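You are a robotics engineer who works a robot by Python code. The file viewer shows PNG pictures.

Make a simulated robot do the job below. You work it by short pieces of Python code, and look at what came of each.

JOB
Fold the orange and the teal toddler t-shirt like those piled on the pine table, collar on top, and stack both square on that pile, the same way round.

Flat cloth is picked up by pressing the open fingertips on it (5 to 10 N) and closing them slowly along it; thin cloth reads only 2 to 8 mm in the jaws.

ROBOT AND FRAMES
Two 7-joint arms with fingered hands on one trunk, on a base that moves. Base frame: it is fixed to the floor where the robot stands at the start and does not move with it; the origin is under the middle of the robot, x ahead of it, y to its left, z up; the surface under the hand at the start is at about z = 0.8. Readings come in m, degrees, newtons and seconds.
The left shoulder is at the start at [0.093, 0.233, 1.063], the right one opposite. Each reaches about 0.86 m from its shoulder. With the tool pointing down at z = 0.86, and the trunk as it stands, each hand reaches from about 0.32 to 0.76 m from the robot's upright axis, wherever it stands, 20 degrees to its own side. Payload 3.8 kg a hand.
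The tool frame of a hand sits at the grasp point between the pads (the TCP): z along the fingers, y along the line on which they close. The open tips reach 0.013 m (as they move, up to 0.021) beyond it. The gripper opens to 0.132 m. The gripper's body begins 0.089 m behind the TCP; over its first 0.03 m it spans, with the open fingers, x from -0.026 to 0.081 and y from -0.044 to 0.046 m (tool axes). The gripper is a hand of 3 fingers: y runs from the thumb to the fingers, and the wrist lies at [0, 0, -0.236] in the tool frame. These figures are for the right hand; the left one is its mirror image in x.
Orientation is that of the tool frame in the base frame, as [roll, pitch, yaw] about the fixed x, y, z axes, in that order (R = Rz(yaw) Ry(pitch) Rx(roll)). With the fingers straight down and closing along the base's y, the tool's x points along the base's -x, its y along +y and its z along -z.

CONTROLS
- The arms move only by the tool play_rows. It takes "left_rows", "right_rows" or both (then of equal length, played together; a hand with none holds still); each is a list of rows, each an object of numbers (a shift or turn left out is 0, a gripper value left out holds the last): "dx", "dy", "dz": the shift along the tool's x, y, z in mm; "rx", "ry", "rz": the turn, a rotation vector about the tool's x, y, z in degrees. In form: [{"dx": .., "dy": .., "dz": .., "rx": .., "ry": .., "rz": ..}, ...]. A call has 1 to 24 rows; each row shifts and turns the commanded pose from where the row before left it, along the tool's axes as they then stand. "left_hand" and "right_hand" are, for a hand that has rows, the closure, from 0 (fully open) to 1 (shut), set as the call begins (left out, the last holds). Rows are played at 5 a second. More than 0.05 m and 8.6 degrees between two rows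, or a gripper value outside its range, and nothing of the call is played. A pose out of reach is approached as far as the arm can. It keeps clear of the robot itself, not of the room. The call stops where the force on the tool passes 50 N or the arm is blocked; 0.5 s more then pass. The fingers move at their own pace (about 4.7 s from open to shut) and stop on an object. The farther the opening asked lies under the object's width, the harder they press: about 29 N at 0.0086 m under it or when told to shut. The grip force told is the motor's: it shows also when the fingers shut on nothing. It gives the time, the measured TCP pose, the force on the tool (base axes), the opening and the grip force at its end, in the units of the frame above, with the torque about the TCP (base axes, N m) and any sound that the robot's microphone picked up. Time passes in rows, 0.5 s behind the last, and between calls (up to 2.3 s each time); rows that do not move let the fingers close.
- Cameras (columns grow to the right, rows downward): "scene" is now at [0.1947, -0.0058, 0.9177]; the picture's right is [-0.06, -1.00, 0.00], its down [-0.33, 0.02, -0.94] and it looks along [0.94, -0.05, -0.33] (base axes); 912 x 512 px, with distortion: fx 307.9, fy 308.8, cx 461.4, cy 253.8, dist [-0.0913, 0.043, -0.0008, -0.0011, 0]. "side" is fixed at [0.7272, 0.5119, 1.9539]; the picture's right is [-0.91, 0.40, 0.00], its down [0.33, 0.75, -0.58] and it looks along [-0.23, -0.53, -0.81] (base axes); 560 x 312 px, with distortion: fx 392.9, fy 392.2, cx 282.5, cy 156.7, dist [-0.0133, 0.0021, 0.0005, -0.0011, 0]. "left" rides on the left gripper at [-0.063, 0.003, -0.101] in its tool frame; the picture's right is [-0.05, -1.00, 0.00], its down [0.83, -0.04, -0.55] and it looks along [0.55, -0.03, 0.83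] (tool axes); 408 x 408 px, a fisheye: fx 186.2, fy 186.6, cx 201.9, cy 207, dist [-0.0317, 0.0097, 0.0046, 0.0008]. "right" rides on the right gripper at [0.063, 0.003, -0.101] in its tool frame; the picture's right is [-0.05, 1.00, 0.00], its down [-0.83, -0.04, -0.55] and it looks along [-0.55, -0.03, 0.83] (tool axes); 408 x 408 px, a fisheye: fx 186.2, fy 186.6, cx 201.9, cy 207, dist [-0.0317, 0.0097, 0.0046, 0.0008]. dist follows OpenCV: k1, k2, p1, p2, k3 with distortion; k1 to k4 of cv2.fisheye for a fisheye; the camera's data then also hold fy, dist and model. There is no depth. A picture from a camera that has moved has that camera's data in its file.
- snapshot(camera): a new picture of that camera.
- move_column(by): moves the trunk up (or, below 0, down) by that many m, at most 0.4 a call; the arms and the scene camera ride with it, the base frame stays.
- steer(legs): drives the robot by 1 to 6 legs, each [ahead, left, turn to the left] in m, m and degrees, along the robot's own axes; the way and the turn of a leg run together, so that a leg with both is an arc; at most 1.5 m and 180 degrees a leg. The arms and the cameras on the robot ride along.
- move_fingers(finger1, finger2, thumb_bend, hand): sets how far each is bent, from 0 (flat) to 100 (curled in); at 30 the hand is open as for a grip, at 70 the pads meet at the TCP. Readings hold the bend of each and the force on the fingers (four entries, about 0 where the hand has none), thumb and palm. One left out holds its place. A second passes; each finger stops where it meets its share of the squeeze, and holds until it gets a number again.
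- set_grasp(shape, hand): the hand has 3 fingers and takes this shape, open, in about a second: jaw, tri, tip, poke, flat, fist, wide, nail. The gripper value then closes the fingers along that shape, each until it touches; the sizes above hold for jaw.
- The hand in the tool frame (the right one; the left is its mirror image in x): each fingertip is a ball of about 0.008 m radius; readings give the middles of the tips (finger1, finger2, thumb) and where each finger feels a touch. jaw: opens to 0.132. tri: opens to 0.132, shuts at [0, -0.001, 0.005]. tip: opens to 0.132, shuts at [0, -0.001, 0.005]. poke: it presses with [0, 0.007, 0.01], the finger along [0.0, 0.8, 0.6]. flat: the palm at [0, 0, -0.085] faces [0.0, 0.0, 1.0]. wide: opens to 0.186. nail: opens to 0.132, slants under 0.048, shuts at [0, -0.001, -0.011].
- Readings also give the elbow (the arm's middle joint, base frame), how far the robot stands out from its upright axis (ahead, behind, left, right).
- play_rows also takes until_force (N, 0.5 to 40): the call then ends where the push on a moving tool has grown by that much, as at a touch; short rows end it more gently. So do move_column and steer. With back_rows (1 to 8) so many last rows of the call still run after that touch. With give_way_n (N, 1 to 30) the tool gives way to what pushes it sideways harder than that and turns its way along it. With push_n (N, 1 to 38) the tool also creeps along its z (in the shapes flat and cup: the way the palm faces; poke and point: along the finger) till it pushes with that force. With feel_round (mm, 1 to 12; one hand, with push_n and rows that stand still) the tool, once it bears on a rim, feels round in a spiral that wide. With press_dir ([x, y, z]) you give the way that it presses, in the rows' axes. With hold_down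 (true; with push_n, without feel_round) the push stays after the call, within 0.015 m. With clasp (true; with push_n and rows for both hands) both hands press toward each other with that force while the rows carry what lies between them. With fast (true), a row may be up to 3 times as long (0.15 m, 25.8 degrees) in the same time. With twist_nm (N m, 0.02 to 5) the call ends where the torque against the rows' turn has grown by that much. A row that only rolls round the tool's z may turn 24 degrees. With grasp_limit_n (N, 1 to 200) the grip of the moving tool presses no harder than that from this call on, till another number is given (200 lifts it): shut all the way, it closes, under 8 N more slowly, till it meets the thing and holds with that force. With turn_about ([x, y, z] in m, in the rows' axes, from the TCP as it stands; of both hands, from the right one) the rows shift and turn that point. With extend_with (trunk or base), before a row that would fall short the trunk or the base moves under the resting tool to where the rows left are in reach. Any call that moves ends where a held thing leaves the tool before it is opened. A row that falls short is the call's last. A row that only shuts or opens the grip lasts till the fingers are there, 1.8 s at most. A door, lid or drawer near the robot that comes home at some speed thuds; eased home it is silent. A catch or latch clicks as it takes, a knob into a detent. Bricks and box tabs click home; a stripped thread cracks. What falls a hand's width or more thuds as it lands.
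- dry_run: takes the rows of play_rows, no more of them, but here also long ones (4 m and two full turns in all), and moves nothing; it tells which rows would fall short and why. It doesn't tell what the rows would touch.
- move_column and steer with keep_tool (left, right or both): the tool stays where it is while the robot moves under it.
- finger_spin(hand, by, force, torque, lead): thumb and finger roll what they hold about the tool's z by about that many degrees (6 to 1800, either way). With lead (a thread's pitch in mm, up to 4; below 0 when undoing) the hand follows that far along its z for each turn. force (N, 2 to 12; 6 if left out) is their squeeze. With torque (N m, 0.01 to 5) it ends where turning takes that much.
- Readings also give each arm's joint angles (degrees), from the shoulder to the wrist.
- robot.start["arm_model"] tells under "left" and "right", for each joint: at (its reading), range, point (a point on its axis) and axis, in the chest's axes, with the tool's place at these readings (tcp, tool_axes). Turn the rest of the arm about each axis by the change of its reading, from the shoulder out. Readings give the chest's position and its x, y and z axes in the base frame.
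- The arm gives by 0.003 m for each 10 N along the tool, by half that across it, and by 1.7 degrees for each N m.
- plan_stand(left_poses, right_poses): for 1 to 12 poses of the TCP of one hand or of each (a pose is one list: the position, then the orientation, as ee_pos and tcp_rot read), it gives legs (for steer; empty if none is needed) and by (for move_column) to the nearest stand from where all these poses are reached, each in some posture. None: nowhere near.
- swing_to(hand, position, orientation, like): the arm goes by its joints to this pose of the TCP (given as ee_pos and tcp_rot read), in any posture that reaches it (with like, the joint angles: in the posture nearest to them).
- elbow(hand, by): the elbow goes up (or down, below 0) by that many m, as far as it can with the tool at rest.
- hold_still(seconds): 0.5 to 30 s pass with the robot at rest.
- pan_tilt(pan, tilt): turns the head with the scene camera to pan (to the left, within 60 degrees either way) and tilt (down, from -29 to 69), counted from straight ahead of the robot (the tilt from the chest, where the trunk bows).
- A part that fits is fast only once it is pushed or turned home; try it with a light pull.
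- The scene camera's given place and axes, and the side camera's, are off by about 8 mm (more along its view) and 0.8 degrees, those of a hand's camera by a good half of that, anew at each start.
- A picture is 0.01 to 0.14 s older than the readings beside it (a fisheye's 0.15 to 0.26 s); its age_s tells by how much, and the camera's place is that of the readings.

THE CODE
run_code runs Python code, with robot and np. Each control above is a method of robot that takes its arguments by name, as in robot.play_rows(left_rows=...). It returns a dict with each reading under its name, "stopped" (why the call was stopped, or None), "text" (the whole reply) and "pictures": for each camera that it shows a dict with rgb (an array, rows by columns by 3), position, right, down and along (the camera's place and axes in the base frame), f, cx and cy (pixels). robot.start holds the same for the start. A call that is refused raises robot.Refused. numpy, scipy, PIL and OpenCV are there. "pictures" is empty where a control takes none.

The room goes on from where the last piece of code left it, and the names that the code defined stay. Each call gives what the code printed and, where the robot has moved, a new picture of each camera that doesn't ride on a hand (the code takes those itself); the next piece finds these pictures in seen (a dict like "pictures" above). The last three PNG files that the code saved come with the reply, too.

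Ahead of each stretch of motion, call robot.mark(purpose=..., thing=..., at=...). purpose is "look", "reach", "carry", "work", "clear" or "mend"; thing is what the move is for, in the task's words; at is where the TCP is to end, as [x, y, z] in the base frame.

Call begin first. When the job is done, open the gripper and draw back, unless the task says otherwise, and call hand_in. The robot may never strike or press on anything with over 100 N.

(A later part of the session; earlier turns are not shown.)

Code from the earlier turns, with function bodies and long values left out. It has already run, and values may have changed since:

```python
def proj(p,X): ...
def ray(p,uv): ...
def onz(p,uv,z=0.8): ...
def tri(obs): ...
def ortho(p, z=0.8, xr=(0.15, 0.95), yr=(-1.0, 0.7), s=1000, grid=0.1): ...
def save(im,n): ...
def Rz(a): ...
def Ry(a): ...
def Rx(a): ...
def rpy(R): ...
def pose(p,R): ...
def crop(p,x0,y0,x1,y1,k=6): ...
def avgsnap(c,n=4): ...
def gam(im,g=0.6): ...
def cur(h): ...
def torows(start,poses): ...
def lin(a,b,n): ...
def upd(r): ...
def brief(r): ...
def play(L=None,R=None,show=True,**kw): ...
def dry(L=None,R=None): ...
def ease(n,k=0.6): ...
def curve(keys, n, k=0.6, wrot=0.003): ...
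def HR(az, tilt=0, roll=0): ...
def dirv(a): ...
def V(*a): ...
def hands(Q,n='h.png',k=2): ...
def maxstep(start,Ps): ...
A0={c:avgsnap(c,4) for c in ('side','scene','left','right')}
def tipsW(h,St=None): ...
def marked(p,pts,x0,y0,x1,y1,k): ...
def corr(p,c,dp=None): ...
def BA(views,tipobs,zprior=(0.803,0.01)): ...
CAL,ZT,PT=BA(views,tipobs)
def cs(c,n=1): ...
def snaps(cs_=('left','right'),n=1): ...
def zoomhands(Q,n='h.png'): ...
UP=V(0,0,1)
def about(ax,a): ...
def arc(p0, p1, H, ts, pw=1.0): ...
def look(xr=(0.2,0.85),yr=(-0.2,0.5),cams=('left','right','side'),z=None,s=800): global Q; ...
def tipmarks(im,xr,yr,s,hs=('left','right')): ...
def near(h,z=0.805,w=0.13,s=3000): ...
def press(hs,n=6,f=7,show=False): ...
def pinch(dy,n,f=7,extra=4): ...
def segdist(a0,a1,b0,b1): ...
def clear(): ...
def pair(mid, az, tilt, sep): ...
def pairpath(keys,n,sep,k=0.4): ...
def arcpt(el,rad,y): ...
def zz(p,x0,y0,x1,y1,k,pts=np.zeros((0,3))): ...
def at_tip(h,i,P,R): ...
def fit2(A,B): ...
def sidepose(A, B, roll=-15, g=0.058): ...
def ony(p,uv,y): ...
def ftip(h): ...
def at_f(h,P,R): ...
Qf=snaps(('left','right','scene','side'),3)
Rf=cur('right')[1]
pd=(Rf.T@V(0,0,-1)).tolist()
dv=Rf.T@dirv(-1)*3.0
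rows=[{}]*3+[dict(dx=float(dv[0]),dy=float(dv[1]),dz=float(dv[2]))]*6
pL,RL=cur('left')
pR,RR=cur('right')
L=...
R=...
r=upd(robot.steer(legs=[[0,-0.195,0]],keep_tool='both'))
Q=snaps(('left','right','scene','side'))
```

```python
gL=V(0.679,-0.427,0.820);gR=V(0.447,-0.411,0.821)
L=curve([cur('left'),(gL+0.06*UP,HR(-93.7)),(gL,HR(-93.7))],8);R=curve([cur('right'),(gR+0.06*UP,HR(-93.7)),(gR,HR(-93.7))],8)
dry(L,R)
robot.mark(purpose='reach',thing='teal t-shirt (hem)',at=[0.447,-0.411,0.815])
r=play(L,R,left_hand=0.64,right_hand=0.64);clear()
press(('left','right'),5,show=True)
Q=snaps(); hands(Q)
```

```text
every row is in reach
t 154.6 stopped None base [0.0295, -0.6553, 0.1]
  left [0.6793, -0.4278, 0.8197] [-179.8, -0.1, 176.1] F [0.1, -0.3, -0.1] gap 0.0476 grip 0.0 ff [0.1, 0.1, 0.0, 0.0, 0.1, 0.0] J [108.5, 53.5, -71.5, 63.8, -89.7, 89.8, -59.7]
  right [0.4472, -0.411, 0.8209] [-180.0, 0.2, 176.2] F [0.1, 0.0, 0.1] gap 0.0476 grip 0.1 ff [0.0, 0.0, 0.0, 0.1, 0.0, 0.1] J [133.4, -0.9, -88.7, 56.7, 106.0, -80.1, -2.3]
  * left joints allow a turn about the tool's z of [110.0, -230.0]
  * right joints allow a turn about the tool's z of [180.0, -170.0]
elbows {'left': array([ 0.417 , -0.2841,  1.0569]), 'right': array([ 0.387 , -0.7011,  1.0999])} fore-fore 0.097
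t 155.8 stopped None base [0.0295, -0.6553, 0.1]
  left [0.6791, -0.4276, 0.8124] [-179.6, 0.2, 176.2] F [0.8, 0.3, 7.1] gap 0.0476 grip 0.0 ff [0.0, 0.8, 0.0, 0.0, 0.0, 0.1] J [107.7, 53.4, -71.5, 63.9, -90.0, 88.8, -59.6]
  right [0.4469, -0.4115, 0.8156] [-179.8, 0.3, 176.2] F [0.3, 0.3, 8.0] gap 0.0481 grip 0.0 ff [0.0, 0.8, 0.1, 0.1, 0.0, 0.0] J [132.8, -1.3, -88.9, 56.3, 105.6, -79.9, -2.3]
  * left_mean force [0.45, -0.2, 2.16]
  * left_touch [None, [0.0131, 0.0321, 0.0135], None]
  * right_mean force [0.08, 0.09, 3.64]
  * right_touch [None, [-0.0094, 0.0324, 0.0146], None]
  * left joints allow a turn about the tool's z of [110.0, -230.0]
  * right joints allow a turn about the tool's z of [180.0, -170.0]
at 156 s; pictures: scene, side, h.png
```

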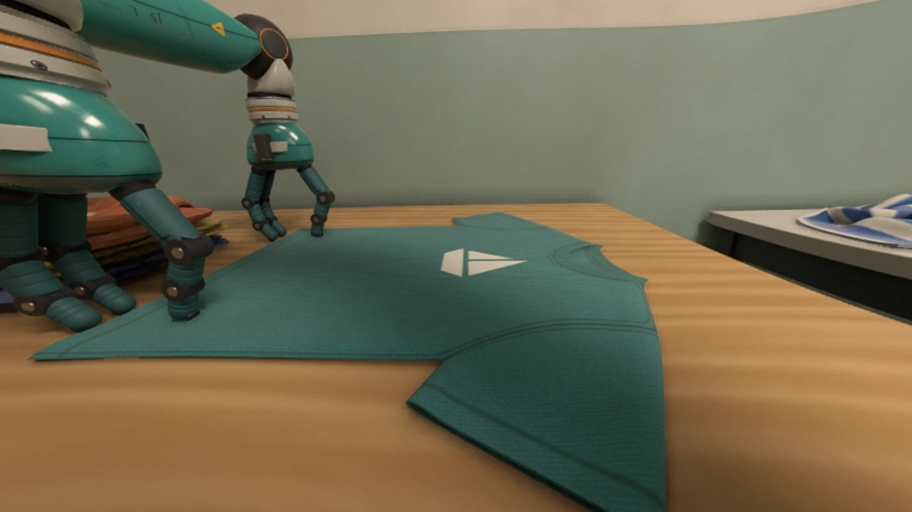

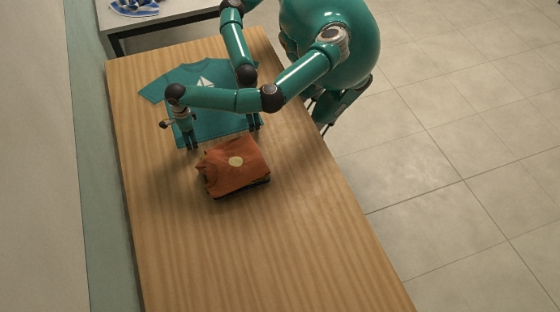

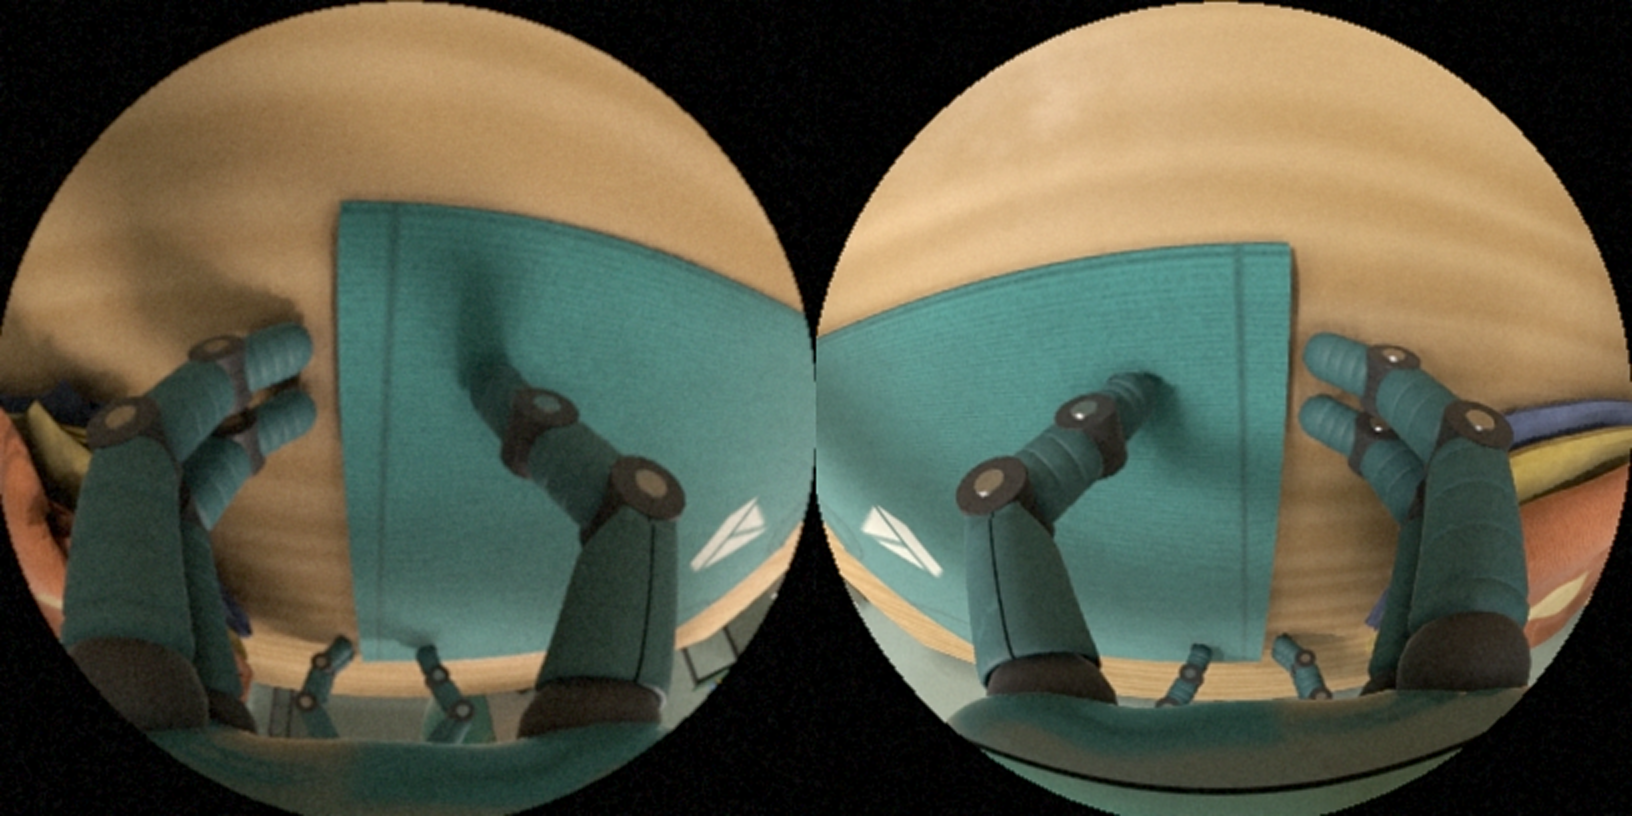

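```python
robot.mark(purpose='work',thing='teal t-shirt (pinch the hem)',at=[0.446,-0.431,0.815])
pinch({'left':-20,'right':-20},8)
pL,RL=cur('left');pR,RR=cur('right');m=(pL+pR)/2;sepT=float(np.linalg.norm((pL-pR)[:2]));print(m,sepT)
from scipy.interpolate import PchipInterpolator
def two(keys,n,sep,k=0.4):
    # key: x,y,z,az, tiltL, rollL, tiltR, rollR
    K=np.array(keys,float); d=np.linalg.norm(np.diff(K[:,:4],axis=0)*[1,1,1,0.003],axis=1)+1e-6; s=np.r_[0,np.cumsum(d)];s/=s[-1]
    F=PchipInterpolator(s,K)(np.clip(ease(n,k),0,1))
    return [(f[:3]+dirv(f[3]+90)*sep/2,HR(f[3],f[4],f[5])) for f in F],[(f[:3]-dirv(f[3]+90)*sep/2,HR(f[3],f[6],f[7])) for f in F]
up_=[[*m,-93.7,0,0,0,0],[m[0]-0.003,m[1]-0.01,0.90,-93.7,0,2,6,0],[0.545,-0.45,1.05,-93.7,0,12,20,0],[0.527,-0.435,1.235,-93.7,0,27,36,0]]
LU,RU=two(up_,20,sepT)
print(maxstep(cur('left'),LU),maxstep(cur('right'),RU));dry(LU,RU)
Q=snaps(); zoomhands(Q)
```

```text
t 158.7 stopped None base [0.0295, -0.6553, 0.1]
  left [0.6775, -0.4482, 0.8133] [-179.8, 0.2, 176.2] F [-0.8, -0.4, 6.6] gap 0.0 grip 29.1 ff [0.0, 0.1, 0.0, 0.0, 0.0, 0.0] J [108.4, 51.6, -71.7, 64.4, -90.3, 89.0, -57.2]
  right [0.4461, -0.4317, 0.8161] [180.0, 0.3, 176.1] F [0.6, -0.7, 5.3] gap 0.0 grip 28.9 ff [0.0, 0.0, 0.1, 0.0, 0.1, 0.0] J [132.3, 3.4, -88.9, 64.1, 104.6, -78.9, 0.7]
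  * left_mean force [-0.19, -0.87, 8.04]
  * right_mean force [0.4, -0.96, 6.98]
  * left joints allow a turn about the tool's z of [110.0, -230.0]
  * right joints allow a turn about the tool's z of [180.0, -170.0]
[ 0.5618  -0.43995  0.8147 ] 0.2319875212161206
(np.float64(25.967102504749956), np.float64(2.016120101646127)) (np.float64(25.967102504749956), np.float64(2.5050567361310785))
every row is in reach
at 159 s; pictures: scene, side, h.png
```

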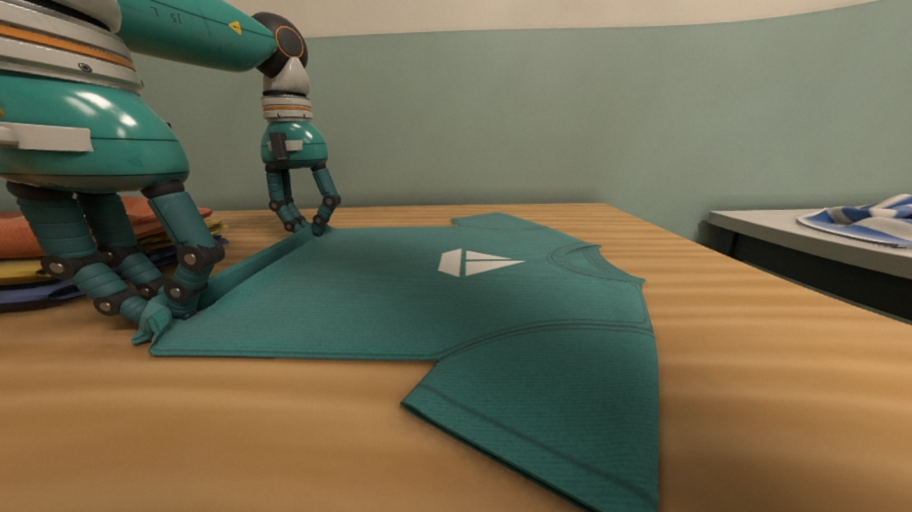

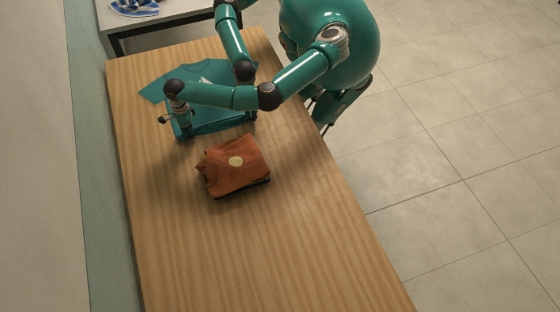

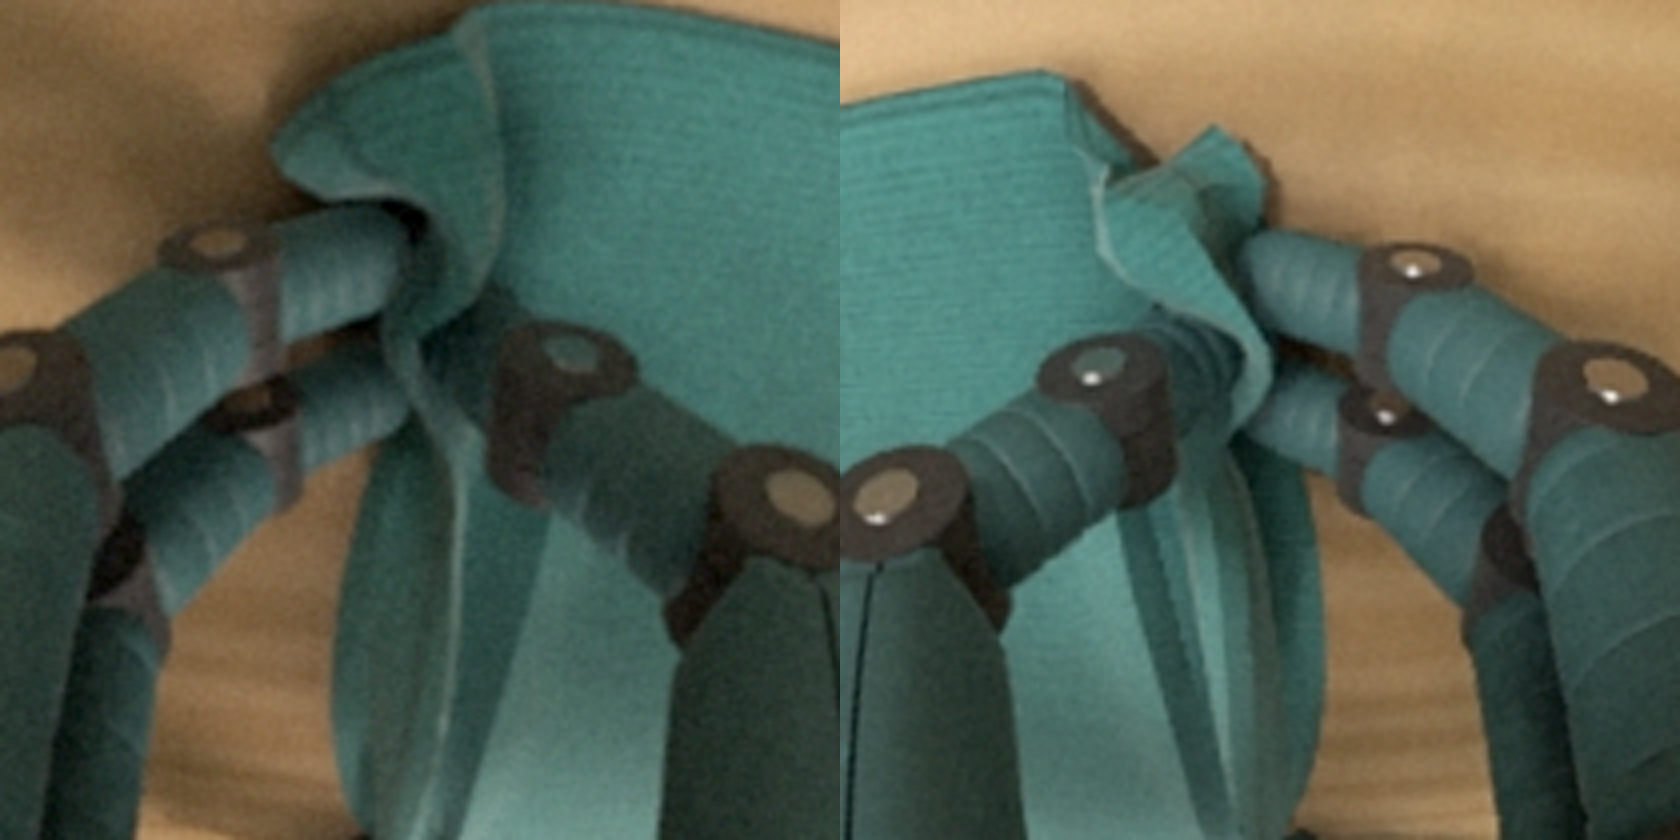

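```python
print(cur('left')[0],cur('right')[0])
print(len(LU),LU[0][0],LU[-1][0],RU[-1][0])
import inspect
```

```text
[ 0.6775 -0.4482  0.8133] [ 0.4461 -0.4317  0.8161]
20 [ 0.67729745 -0.44965524  0.82831736] [ 0.64275199 -0.44248535  1.235     ] [ 0.41124801 -0.42751465  1.235     ]
at 159 s; pictures: none, as the robot has not moved
```

```python
robot.mark(purpose='work',thing='teal t-shirt: lift it by the hem to turn it face down',at=[float(v) for v in LU[-1][0]])
play(LU,RU)
Q=snaps(('left','right','side','scene')); hands(Q)
print(clear())
```

```text
t 163.4 stopped None base [0.0295, -0.6553, 0.1]
  left [0.6445, -0.4434, 1.2307] [179.7, 26.5, 176.1] F [-1.7, -0.2, -1.0] gap 0.0 grip 29.0 ff [0.0, 0.0, 0.0, 0.1, 0.1, 0.1] J [147.8, 59.6, -66.6, 62.5, -89.8, 107.8, -57.5]
  right [0.4128, -0.4273, 1.2329] [144.2, -0.2, 176.8] F [2.2, -0.4, -0.4] gap 0.0 grip 28.8 ff [0.0, 0.1, 0.1, 0.0, 0.1, 0.0] J [155.0, 26.2, -59.7, 65.3, 119.2, -82.6, 0.5]
  * left joints allow a turn about the tool's z of [110.0, -230.0]
  * right joints allow a turn about the tool's z of [180.0, -170.0]
elbows {'left': array([ 0.3598, -0.297 ,  1.2479]), 'right': array([ 0.367 , -0.819 ,  1.2698])} fore-fore 0.183
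None
at 164 s; pictures: scene, side, h.png
```

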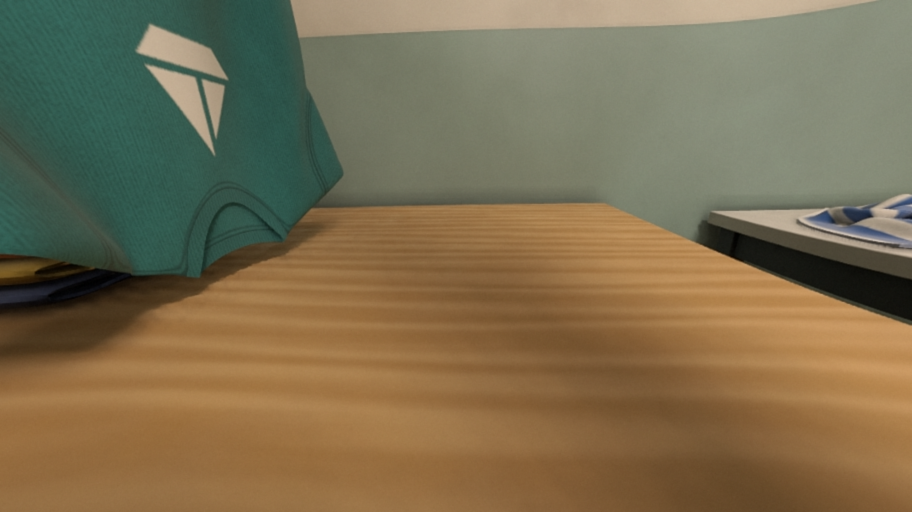

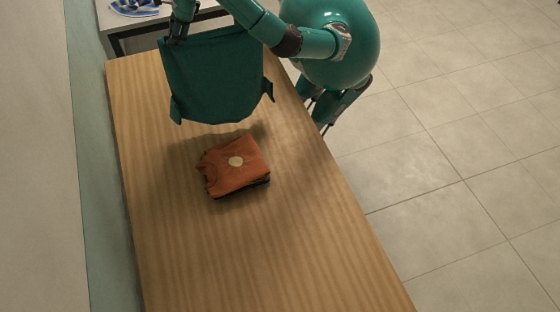

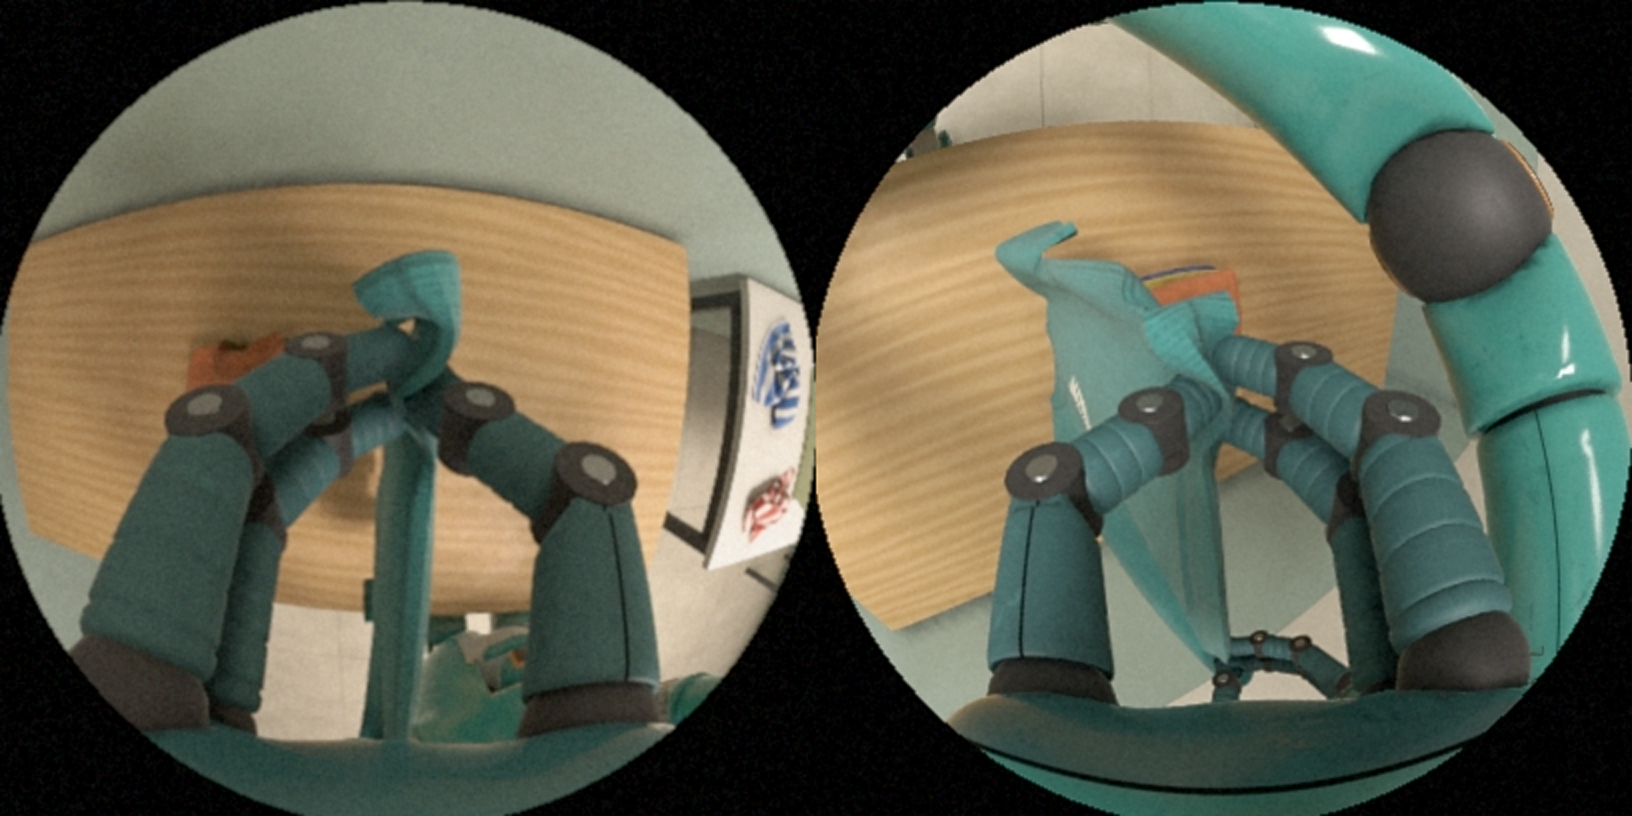

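```python
for uv in [(197,277),(285,239),(133,274),(343,174),(240,250)]:
    print(uv, ony(Q['scene'],*uv,-0.43) if ony.__code__.co_argcount==4 else ony(Q['scene'],uv,-0.43))
save(zz(Q['side'],140,0,320,160,6),'a.png')
```

```text
(197, 277) [[ 0.48296246 -0.43        0.82341572]]
(285, 239) [[ 0.63686165 -0.43        0.81389953]]
(133, 274) [[ 0.43506129 -0.43        0.84661252]]
(343, 174) [[ 0.90782343 -0.43        0.87912815]]
(240, 250) [[ 0.54517001 -0.43        0.82838943]]
at 164 s; pictures: a.png
```

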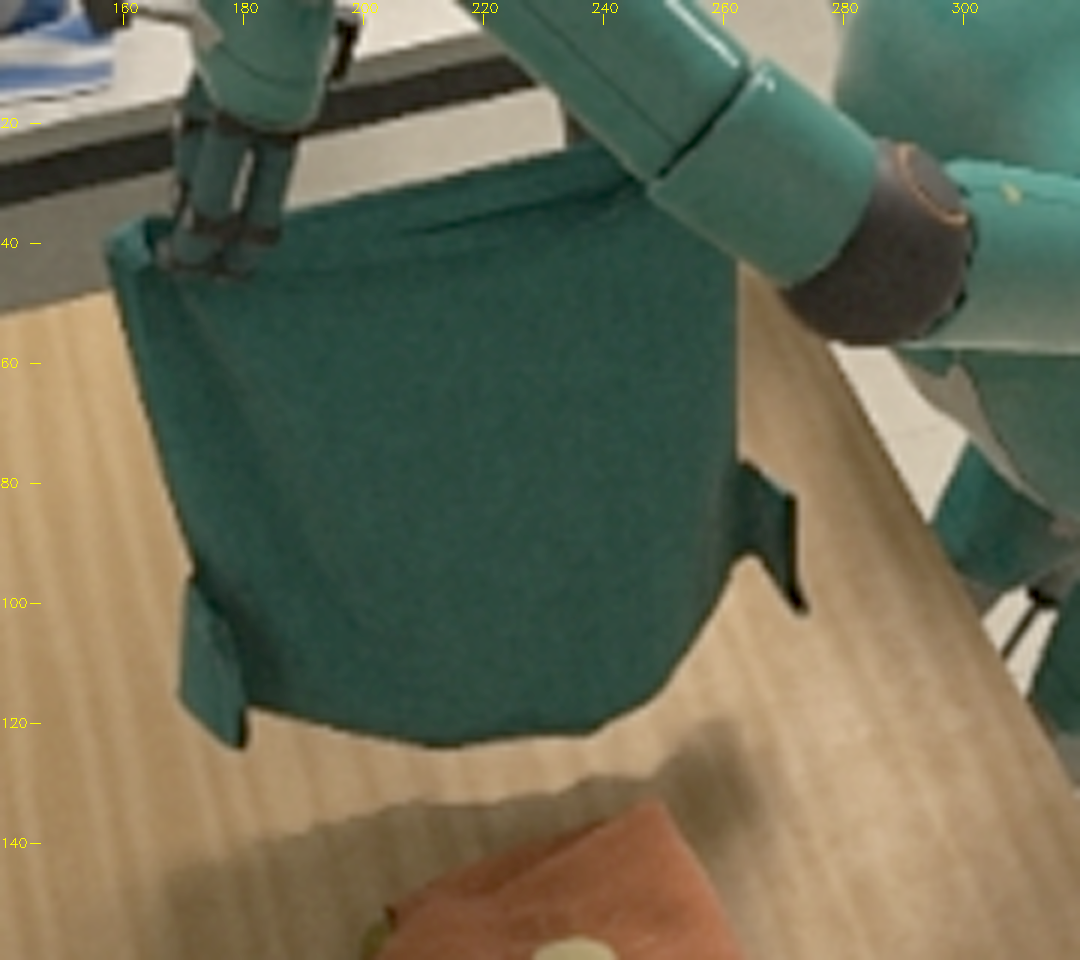

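```python
pl,pr=cur('left')[0],cur('right')[0]; mid=(pl+pr)/2; print(mid)
K=[[*mid,-93.7,0,27,36,0],
   [0.526,-0.46,1.203,-93.7,0,25,32,0],
   [0.522,-0.535,1.145,-93.7,0,20,22,0],
   [0.516,-0.66,1.03,-93.6,-5,14,10,0],
   [0.512,-0.78,0.91,-93.5,-12,12,2,0],
   [0.508,-0.862,0.835,-93.5,-16,12,0,0]]
LL,RL=two(K,24,sepT,k=0.3)
print(maxstep(cur('left'),LL),maxstep(cur('right'),RL))
dry(LL,RL)
```

```text
[ 0.52865 -0.43535  1.2318 ]
(np.float64(28.445930922741685), np.float64(1.4429251732748503)) (np.float64(28.50583661746614), np.float64(2.536612301185584))
every row is in reach
at 165 s; pictures: scene, side
```

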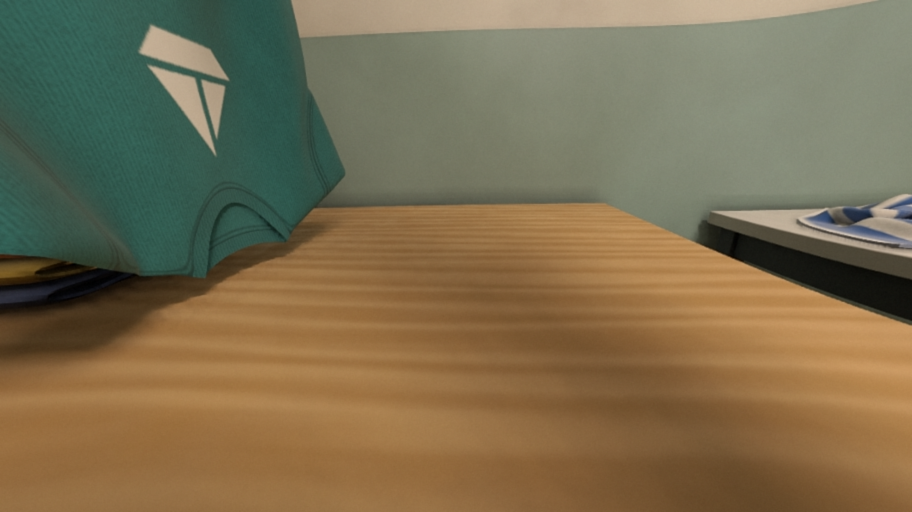

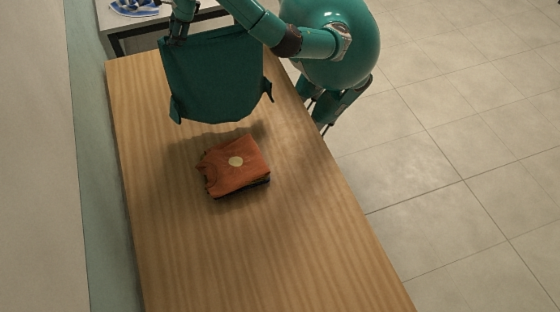

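```python
robot.mark(purpose='work',thing='teal t-shirt: lay it face down',at=[float(v) for v in LL[-1][0]])
play(LL[:14],RL[:14])
Q=snaps(('left','right','side','scene')); hands(Q)
save(zz(Q['side'],140,0,320,160,6),'a.png')
print(clear())
```

```text
t 168.4 stopped None base [0.0295, -0.6553, 0.1]
  left [0.6323, -0.6999, 0.9979] [-173.1, 13.4, 178.2] F [-2.0, -0.4, -0.9] gap 0.0 grip 28.8 ff [0.0, 0.0, 0.1, 0.1, 0.0, 0.0] J [130.9, 33.7, -69.1, 68.5, -88.3, 91.4, -28.1]
  right [0.3982, -0.6843, 0.9971] [172.0, -0.3, 176.3] F [2.3, -0.2, 0.2] gap 0.0 grip 29.3 ff [0.0, 0.0, 0.1, 0.1, 0.0, 0.1] J [134.2, 58.8, -68.3, 120.1, 116.8, -87.5, 8.1]
  * left joints allow a turn about the tool's z of [140.0, -200.0]
  * right joints allow a turn about the tool's z of [180.0, -190.0]
elbows {'left': array([ 0.4339, -0.4201,  1.1509]), 'right': array([ 0.3931, -1.0129,  1.1889])} fore-fore 0.182
None
at 168 s; pictures: scene, side, h.png, a.png
```

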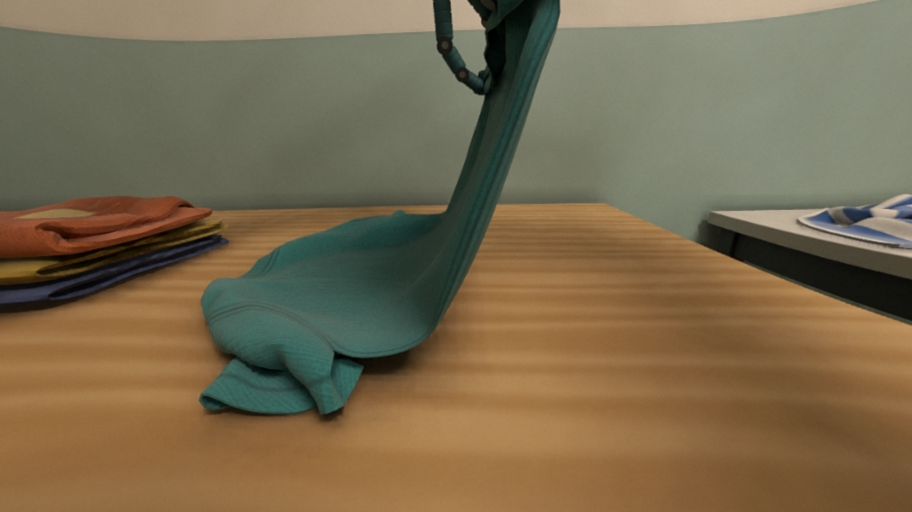

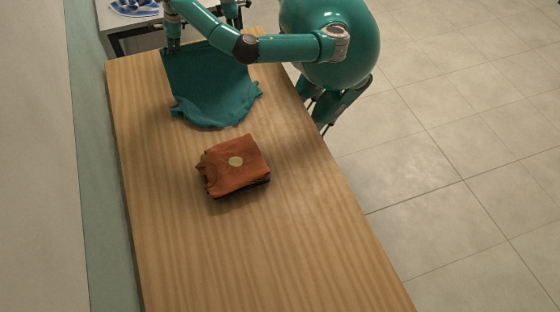

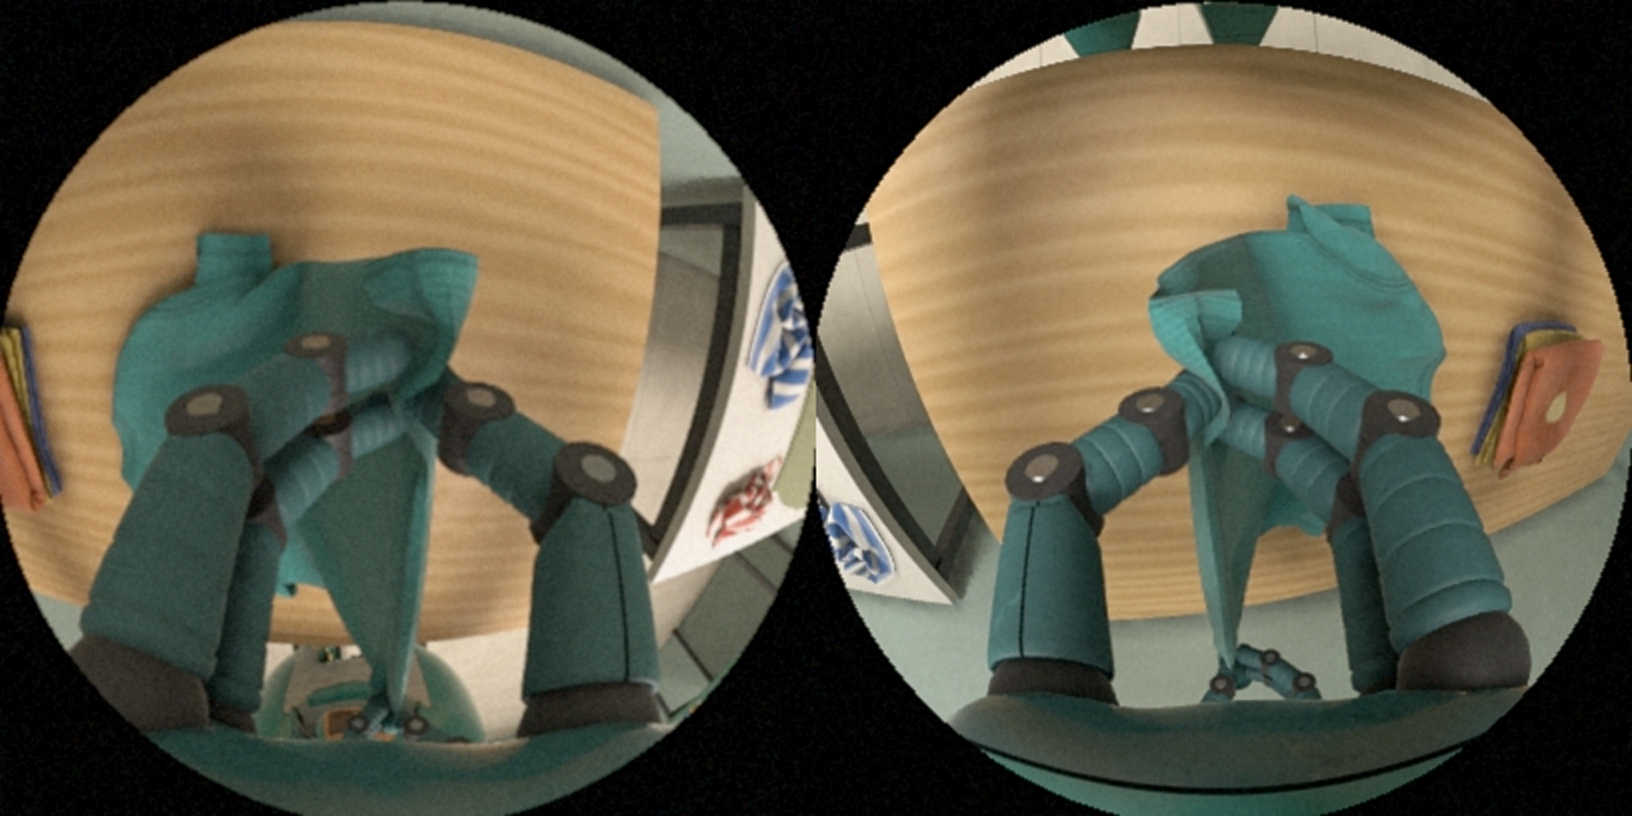

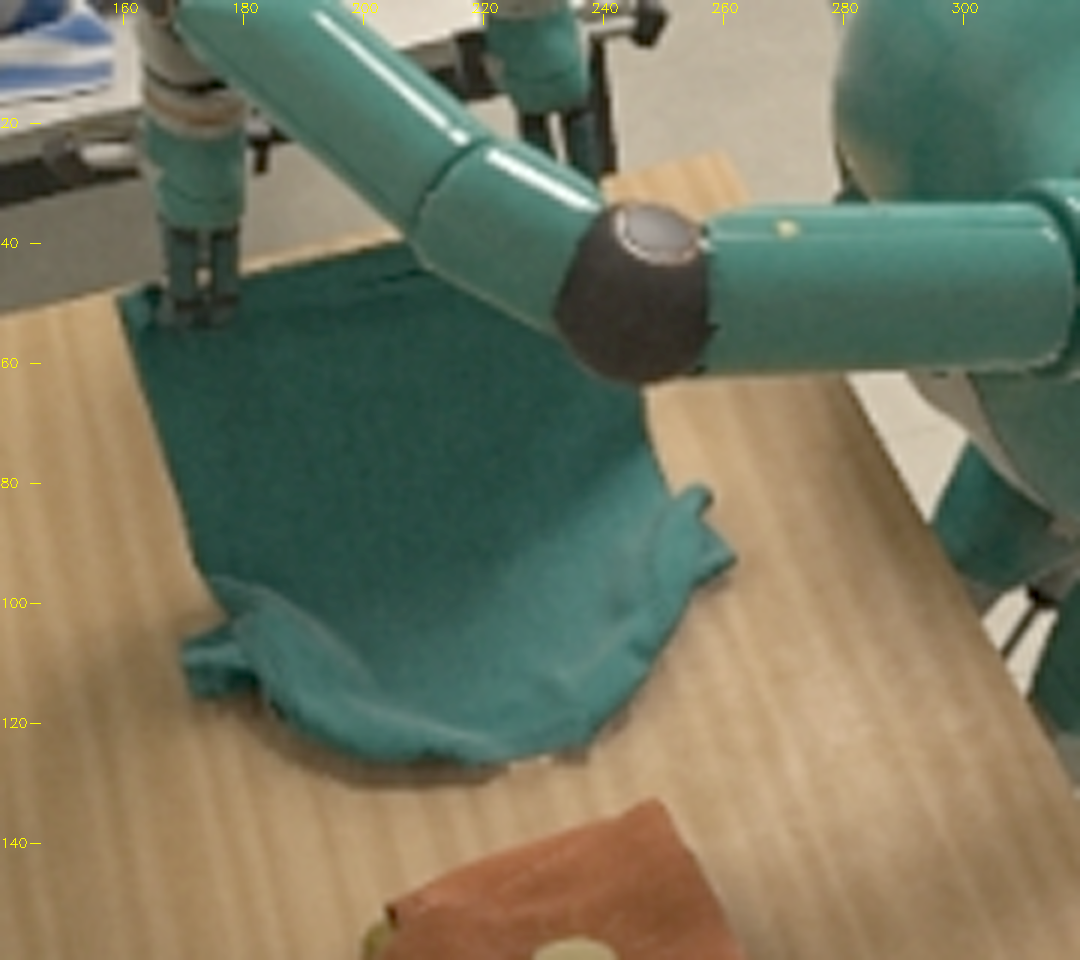

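```python
Q=snaps(('left','right','side','scene'))
print(cur('left')[0],cur('right')[0])
save(zz(Q['scene'],180,190,480,430,4),'a.png')
save(np.hstack([ortho(Q[c],z=ZT,xr=(0.22,0.82),yr=(-0.75,-0.3),s=1100,grid=0.05) for c in ('left','right','side')]),'o.png')
save(np.hstack([zz(Q['left'],40,100,200,260,5),zz(Q['right'],190,80,350,240,5)]),'h.png')
```

```text
[ 0.6323 -0.6999  0.9979] [ 0.3982 -0.6843  0.9971]
at 169 s; pictures: a.png, o.png, h.png
```

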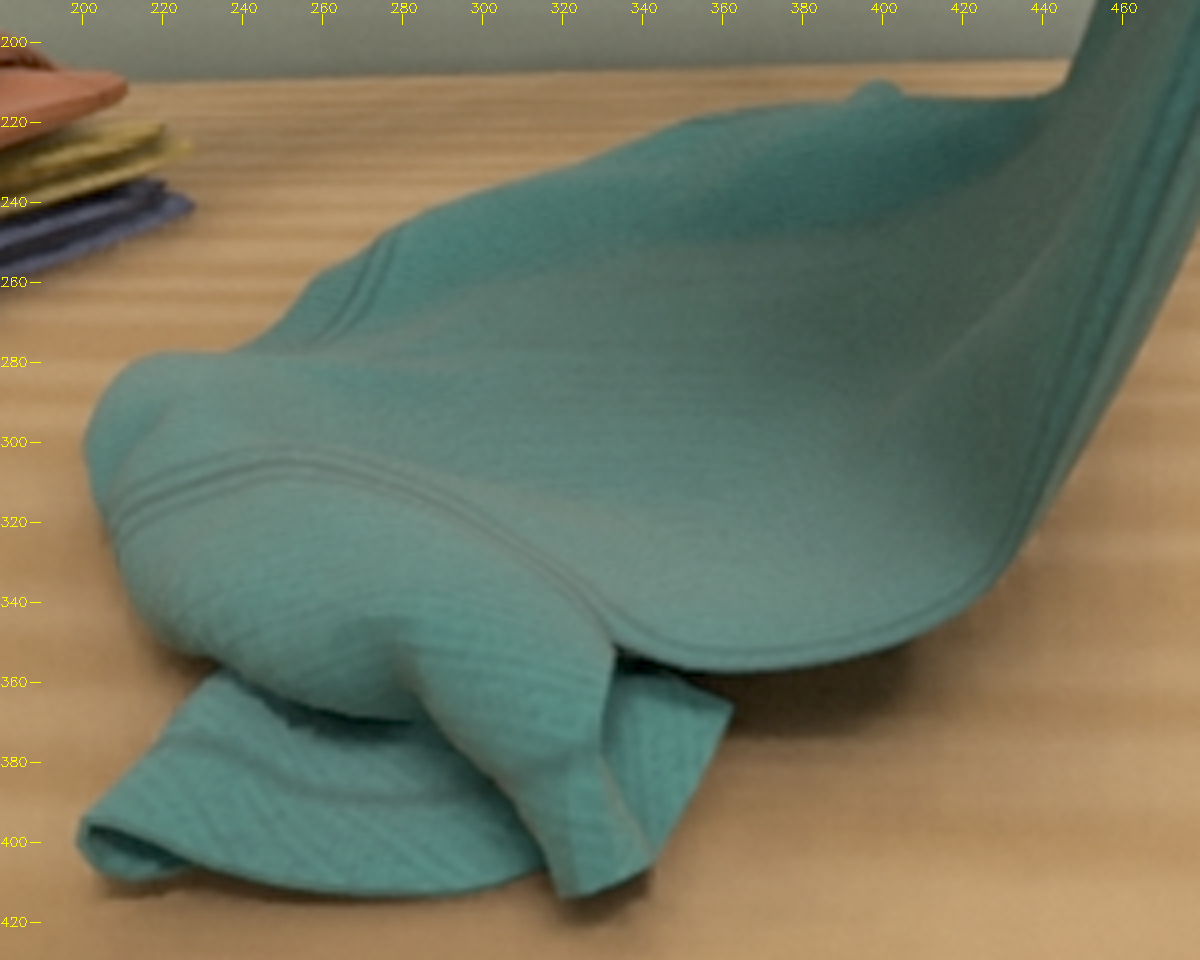

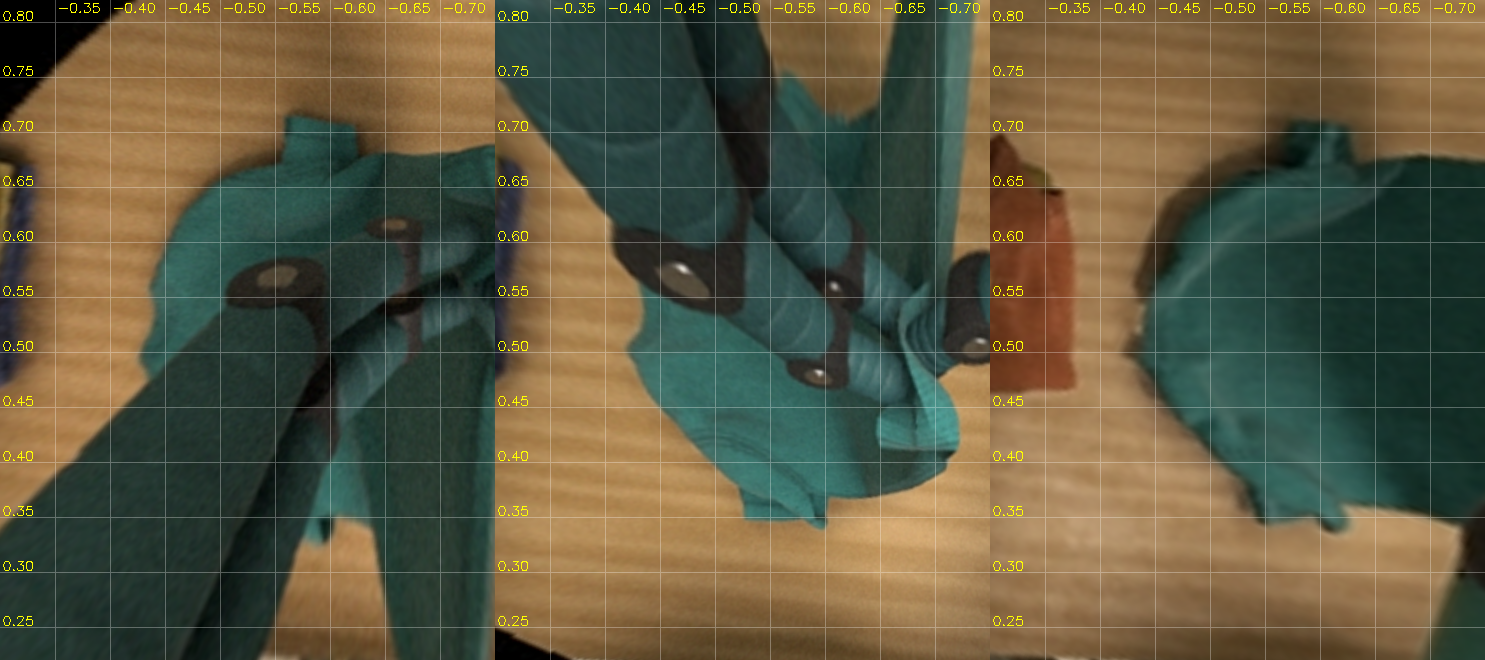

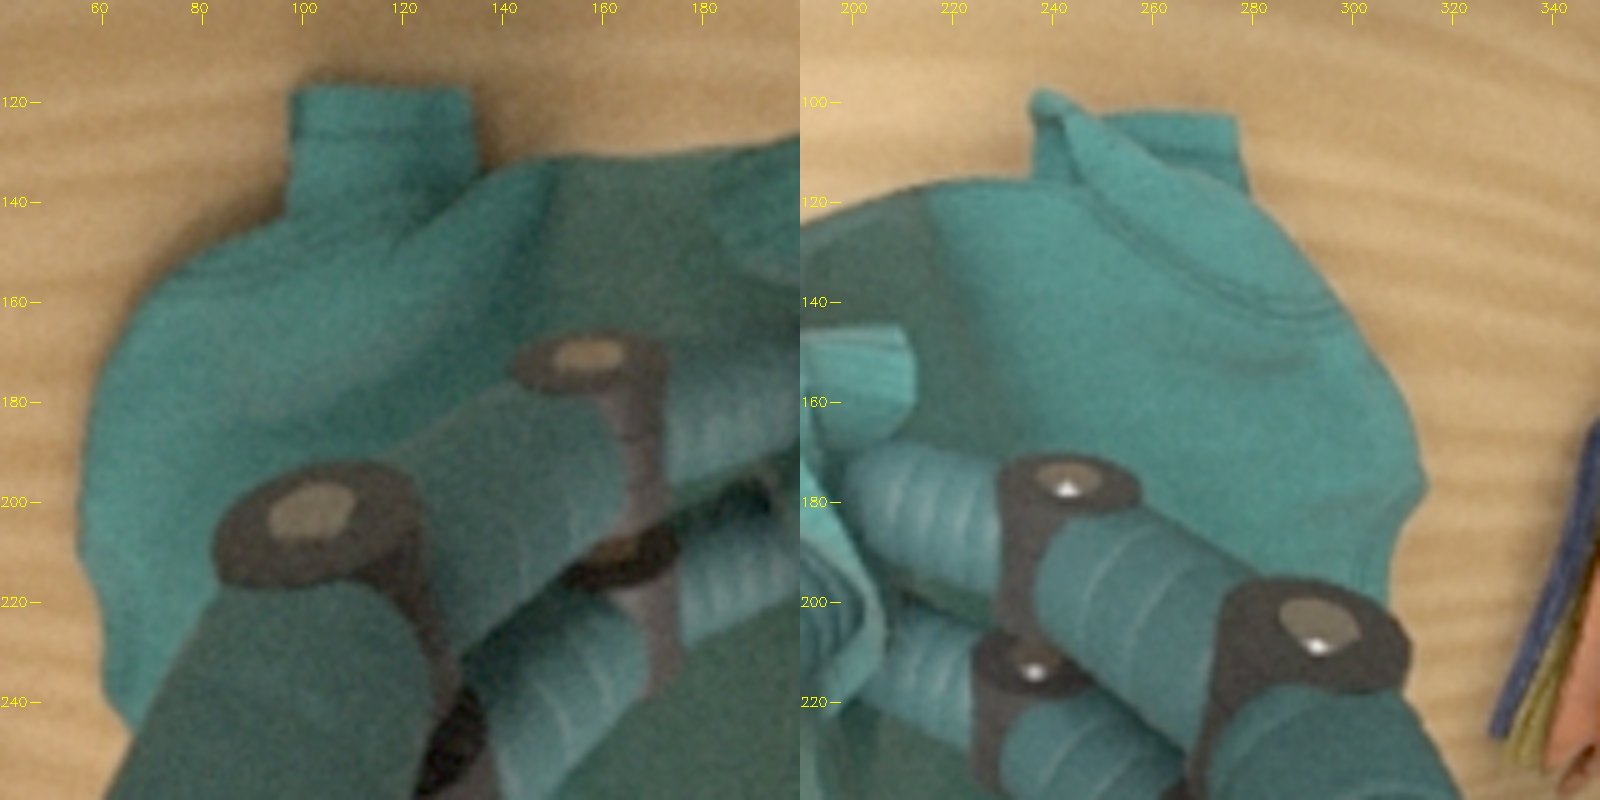

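```python
pl,pr=cur('left')[0],cur('right')[0]; mid=(pl+pr)/2; print(mid)
K=[[*mid,-93.6,-6.5,13.4,8,0],
   [0.512,-0.79,0.915,-93.5,-13,12,2,0],
   [0.509,-0.855,0.855,-93.5,-17,12,0,0],
   [0.508,-0.878,0.833,-93.5,-18,12,0,0]]
LL,RL=two(K,12,sepT+0.001,k=0.3)
print(maxstep(cur('left'),LL),maxstep(cur('right'),RL))
dry(LL,RL)
```

```text
[ 0.51525 -0.6921   0.9975 ]
(np.float64(24.1228926048134), np.float64(1.178151175826492)) (np.float64(24.13186692938463), np.float64(1.0650316923830974))
every row is in reach
at 169 s; pictures: scene, side
```

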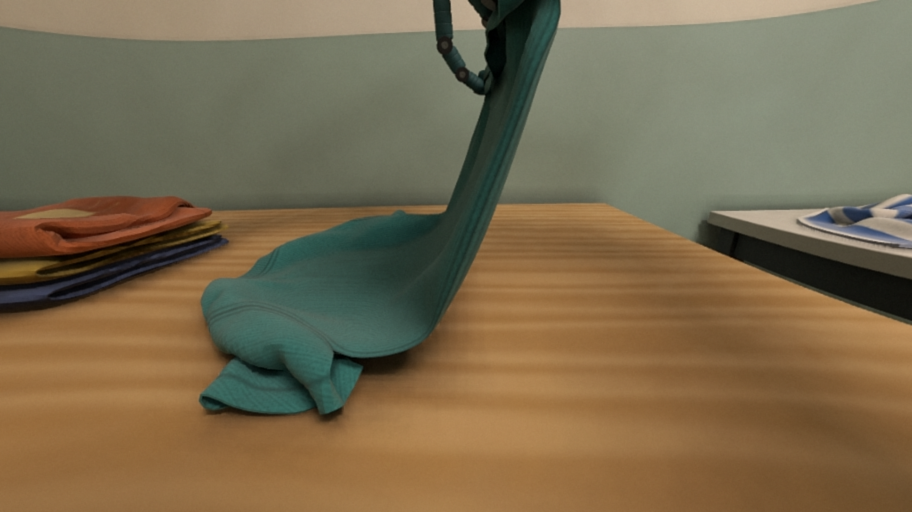

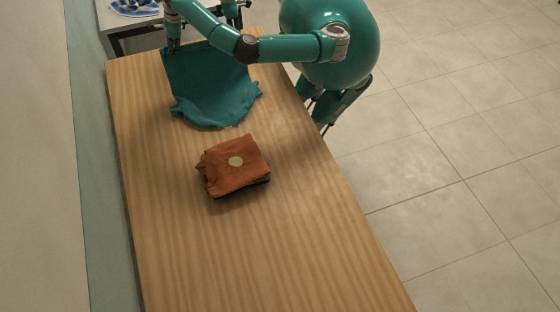

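```python
robot.mark(purpose='work',thing='teal t-shirt: lay it face down',at=[float(v) for v in LL[-1][0]])
play(LL,RL)
look((0.2,0.82),(-1.0,-0.35),s=850)
save(np.vstack([zz(Q['scene'],180,190,800,450,2)]),'a.png')
print(clear())
```

```text
t 171.8 stopped None base [0.0295, -0.6553, 0.1]
  left [0.6238, -0.8859, 0.8342] [-161.6, 11.7, -180.0] F [-2.0, -0.6, -1.2] gap 0.0 grip 28.8 ff [0.0, 0.1, 0.0, 0.0, 0.1, 0.0] J [121.5, 4.2, -72.2, 40.6, -94.5, 68.8, -29.9]
  right [0.3919, -0.8728, 0.8339] [-179.6, 0.3, 176.5] F [1.9, 0.0, 0.2] gap 0.0 grip 29.4 ff [0.0, 0.0, 0.1, 0.0, 0.0, 0.0] J [110.3, 87.6, -78.2, 140.1, 95.0, -80.6, -8.6]
  * left joints allow a turn about the tool's z of [140.0, -200.0]
  * right joints allow a turn about the tool's z of [180.0, -160.0]
elbows {'left': array([ 0.412 , -0.5629,  1.053 ]), 'right': array([ 0.3   , -1.1519,  1.1179])} fore-fore 0.19
None
at 172 s; pictures: scene, side, h.png, o.png, a.png
```

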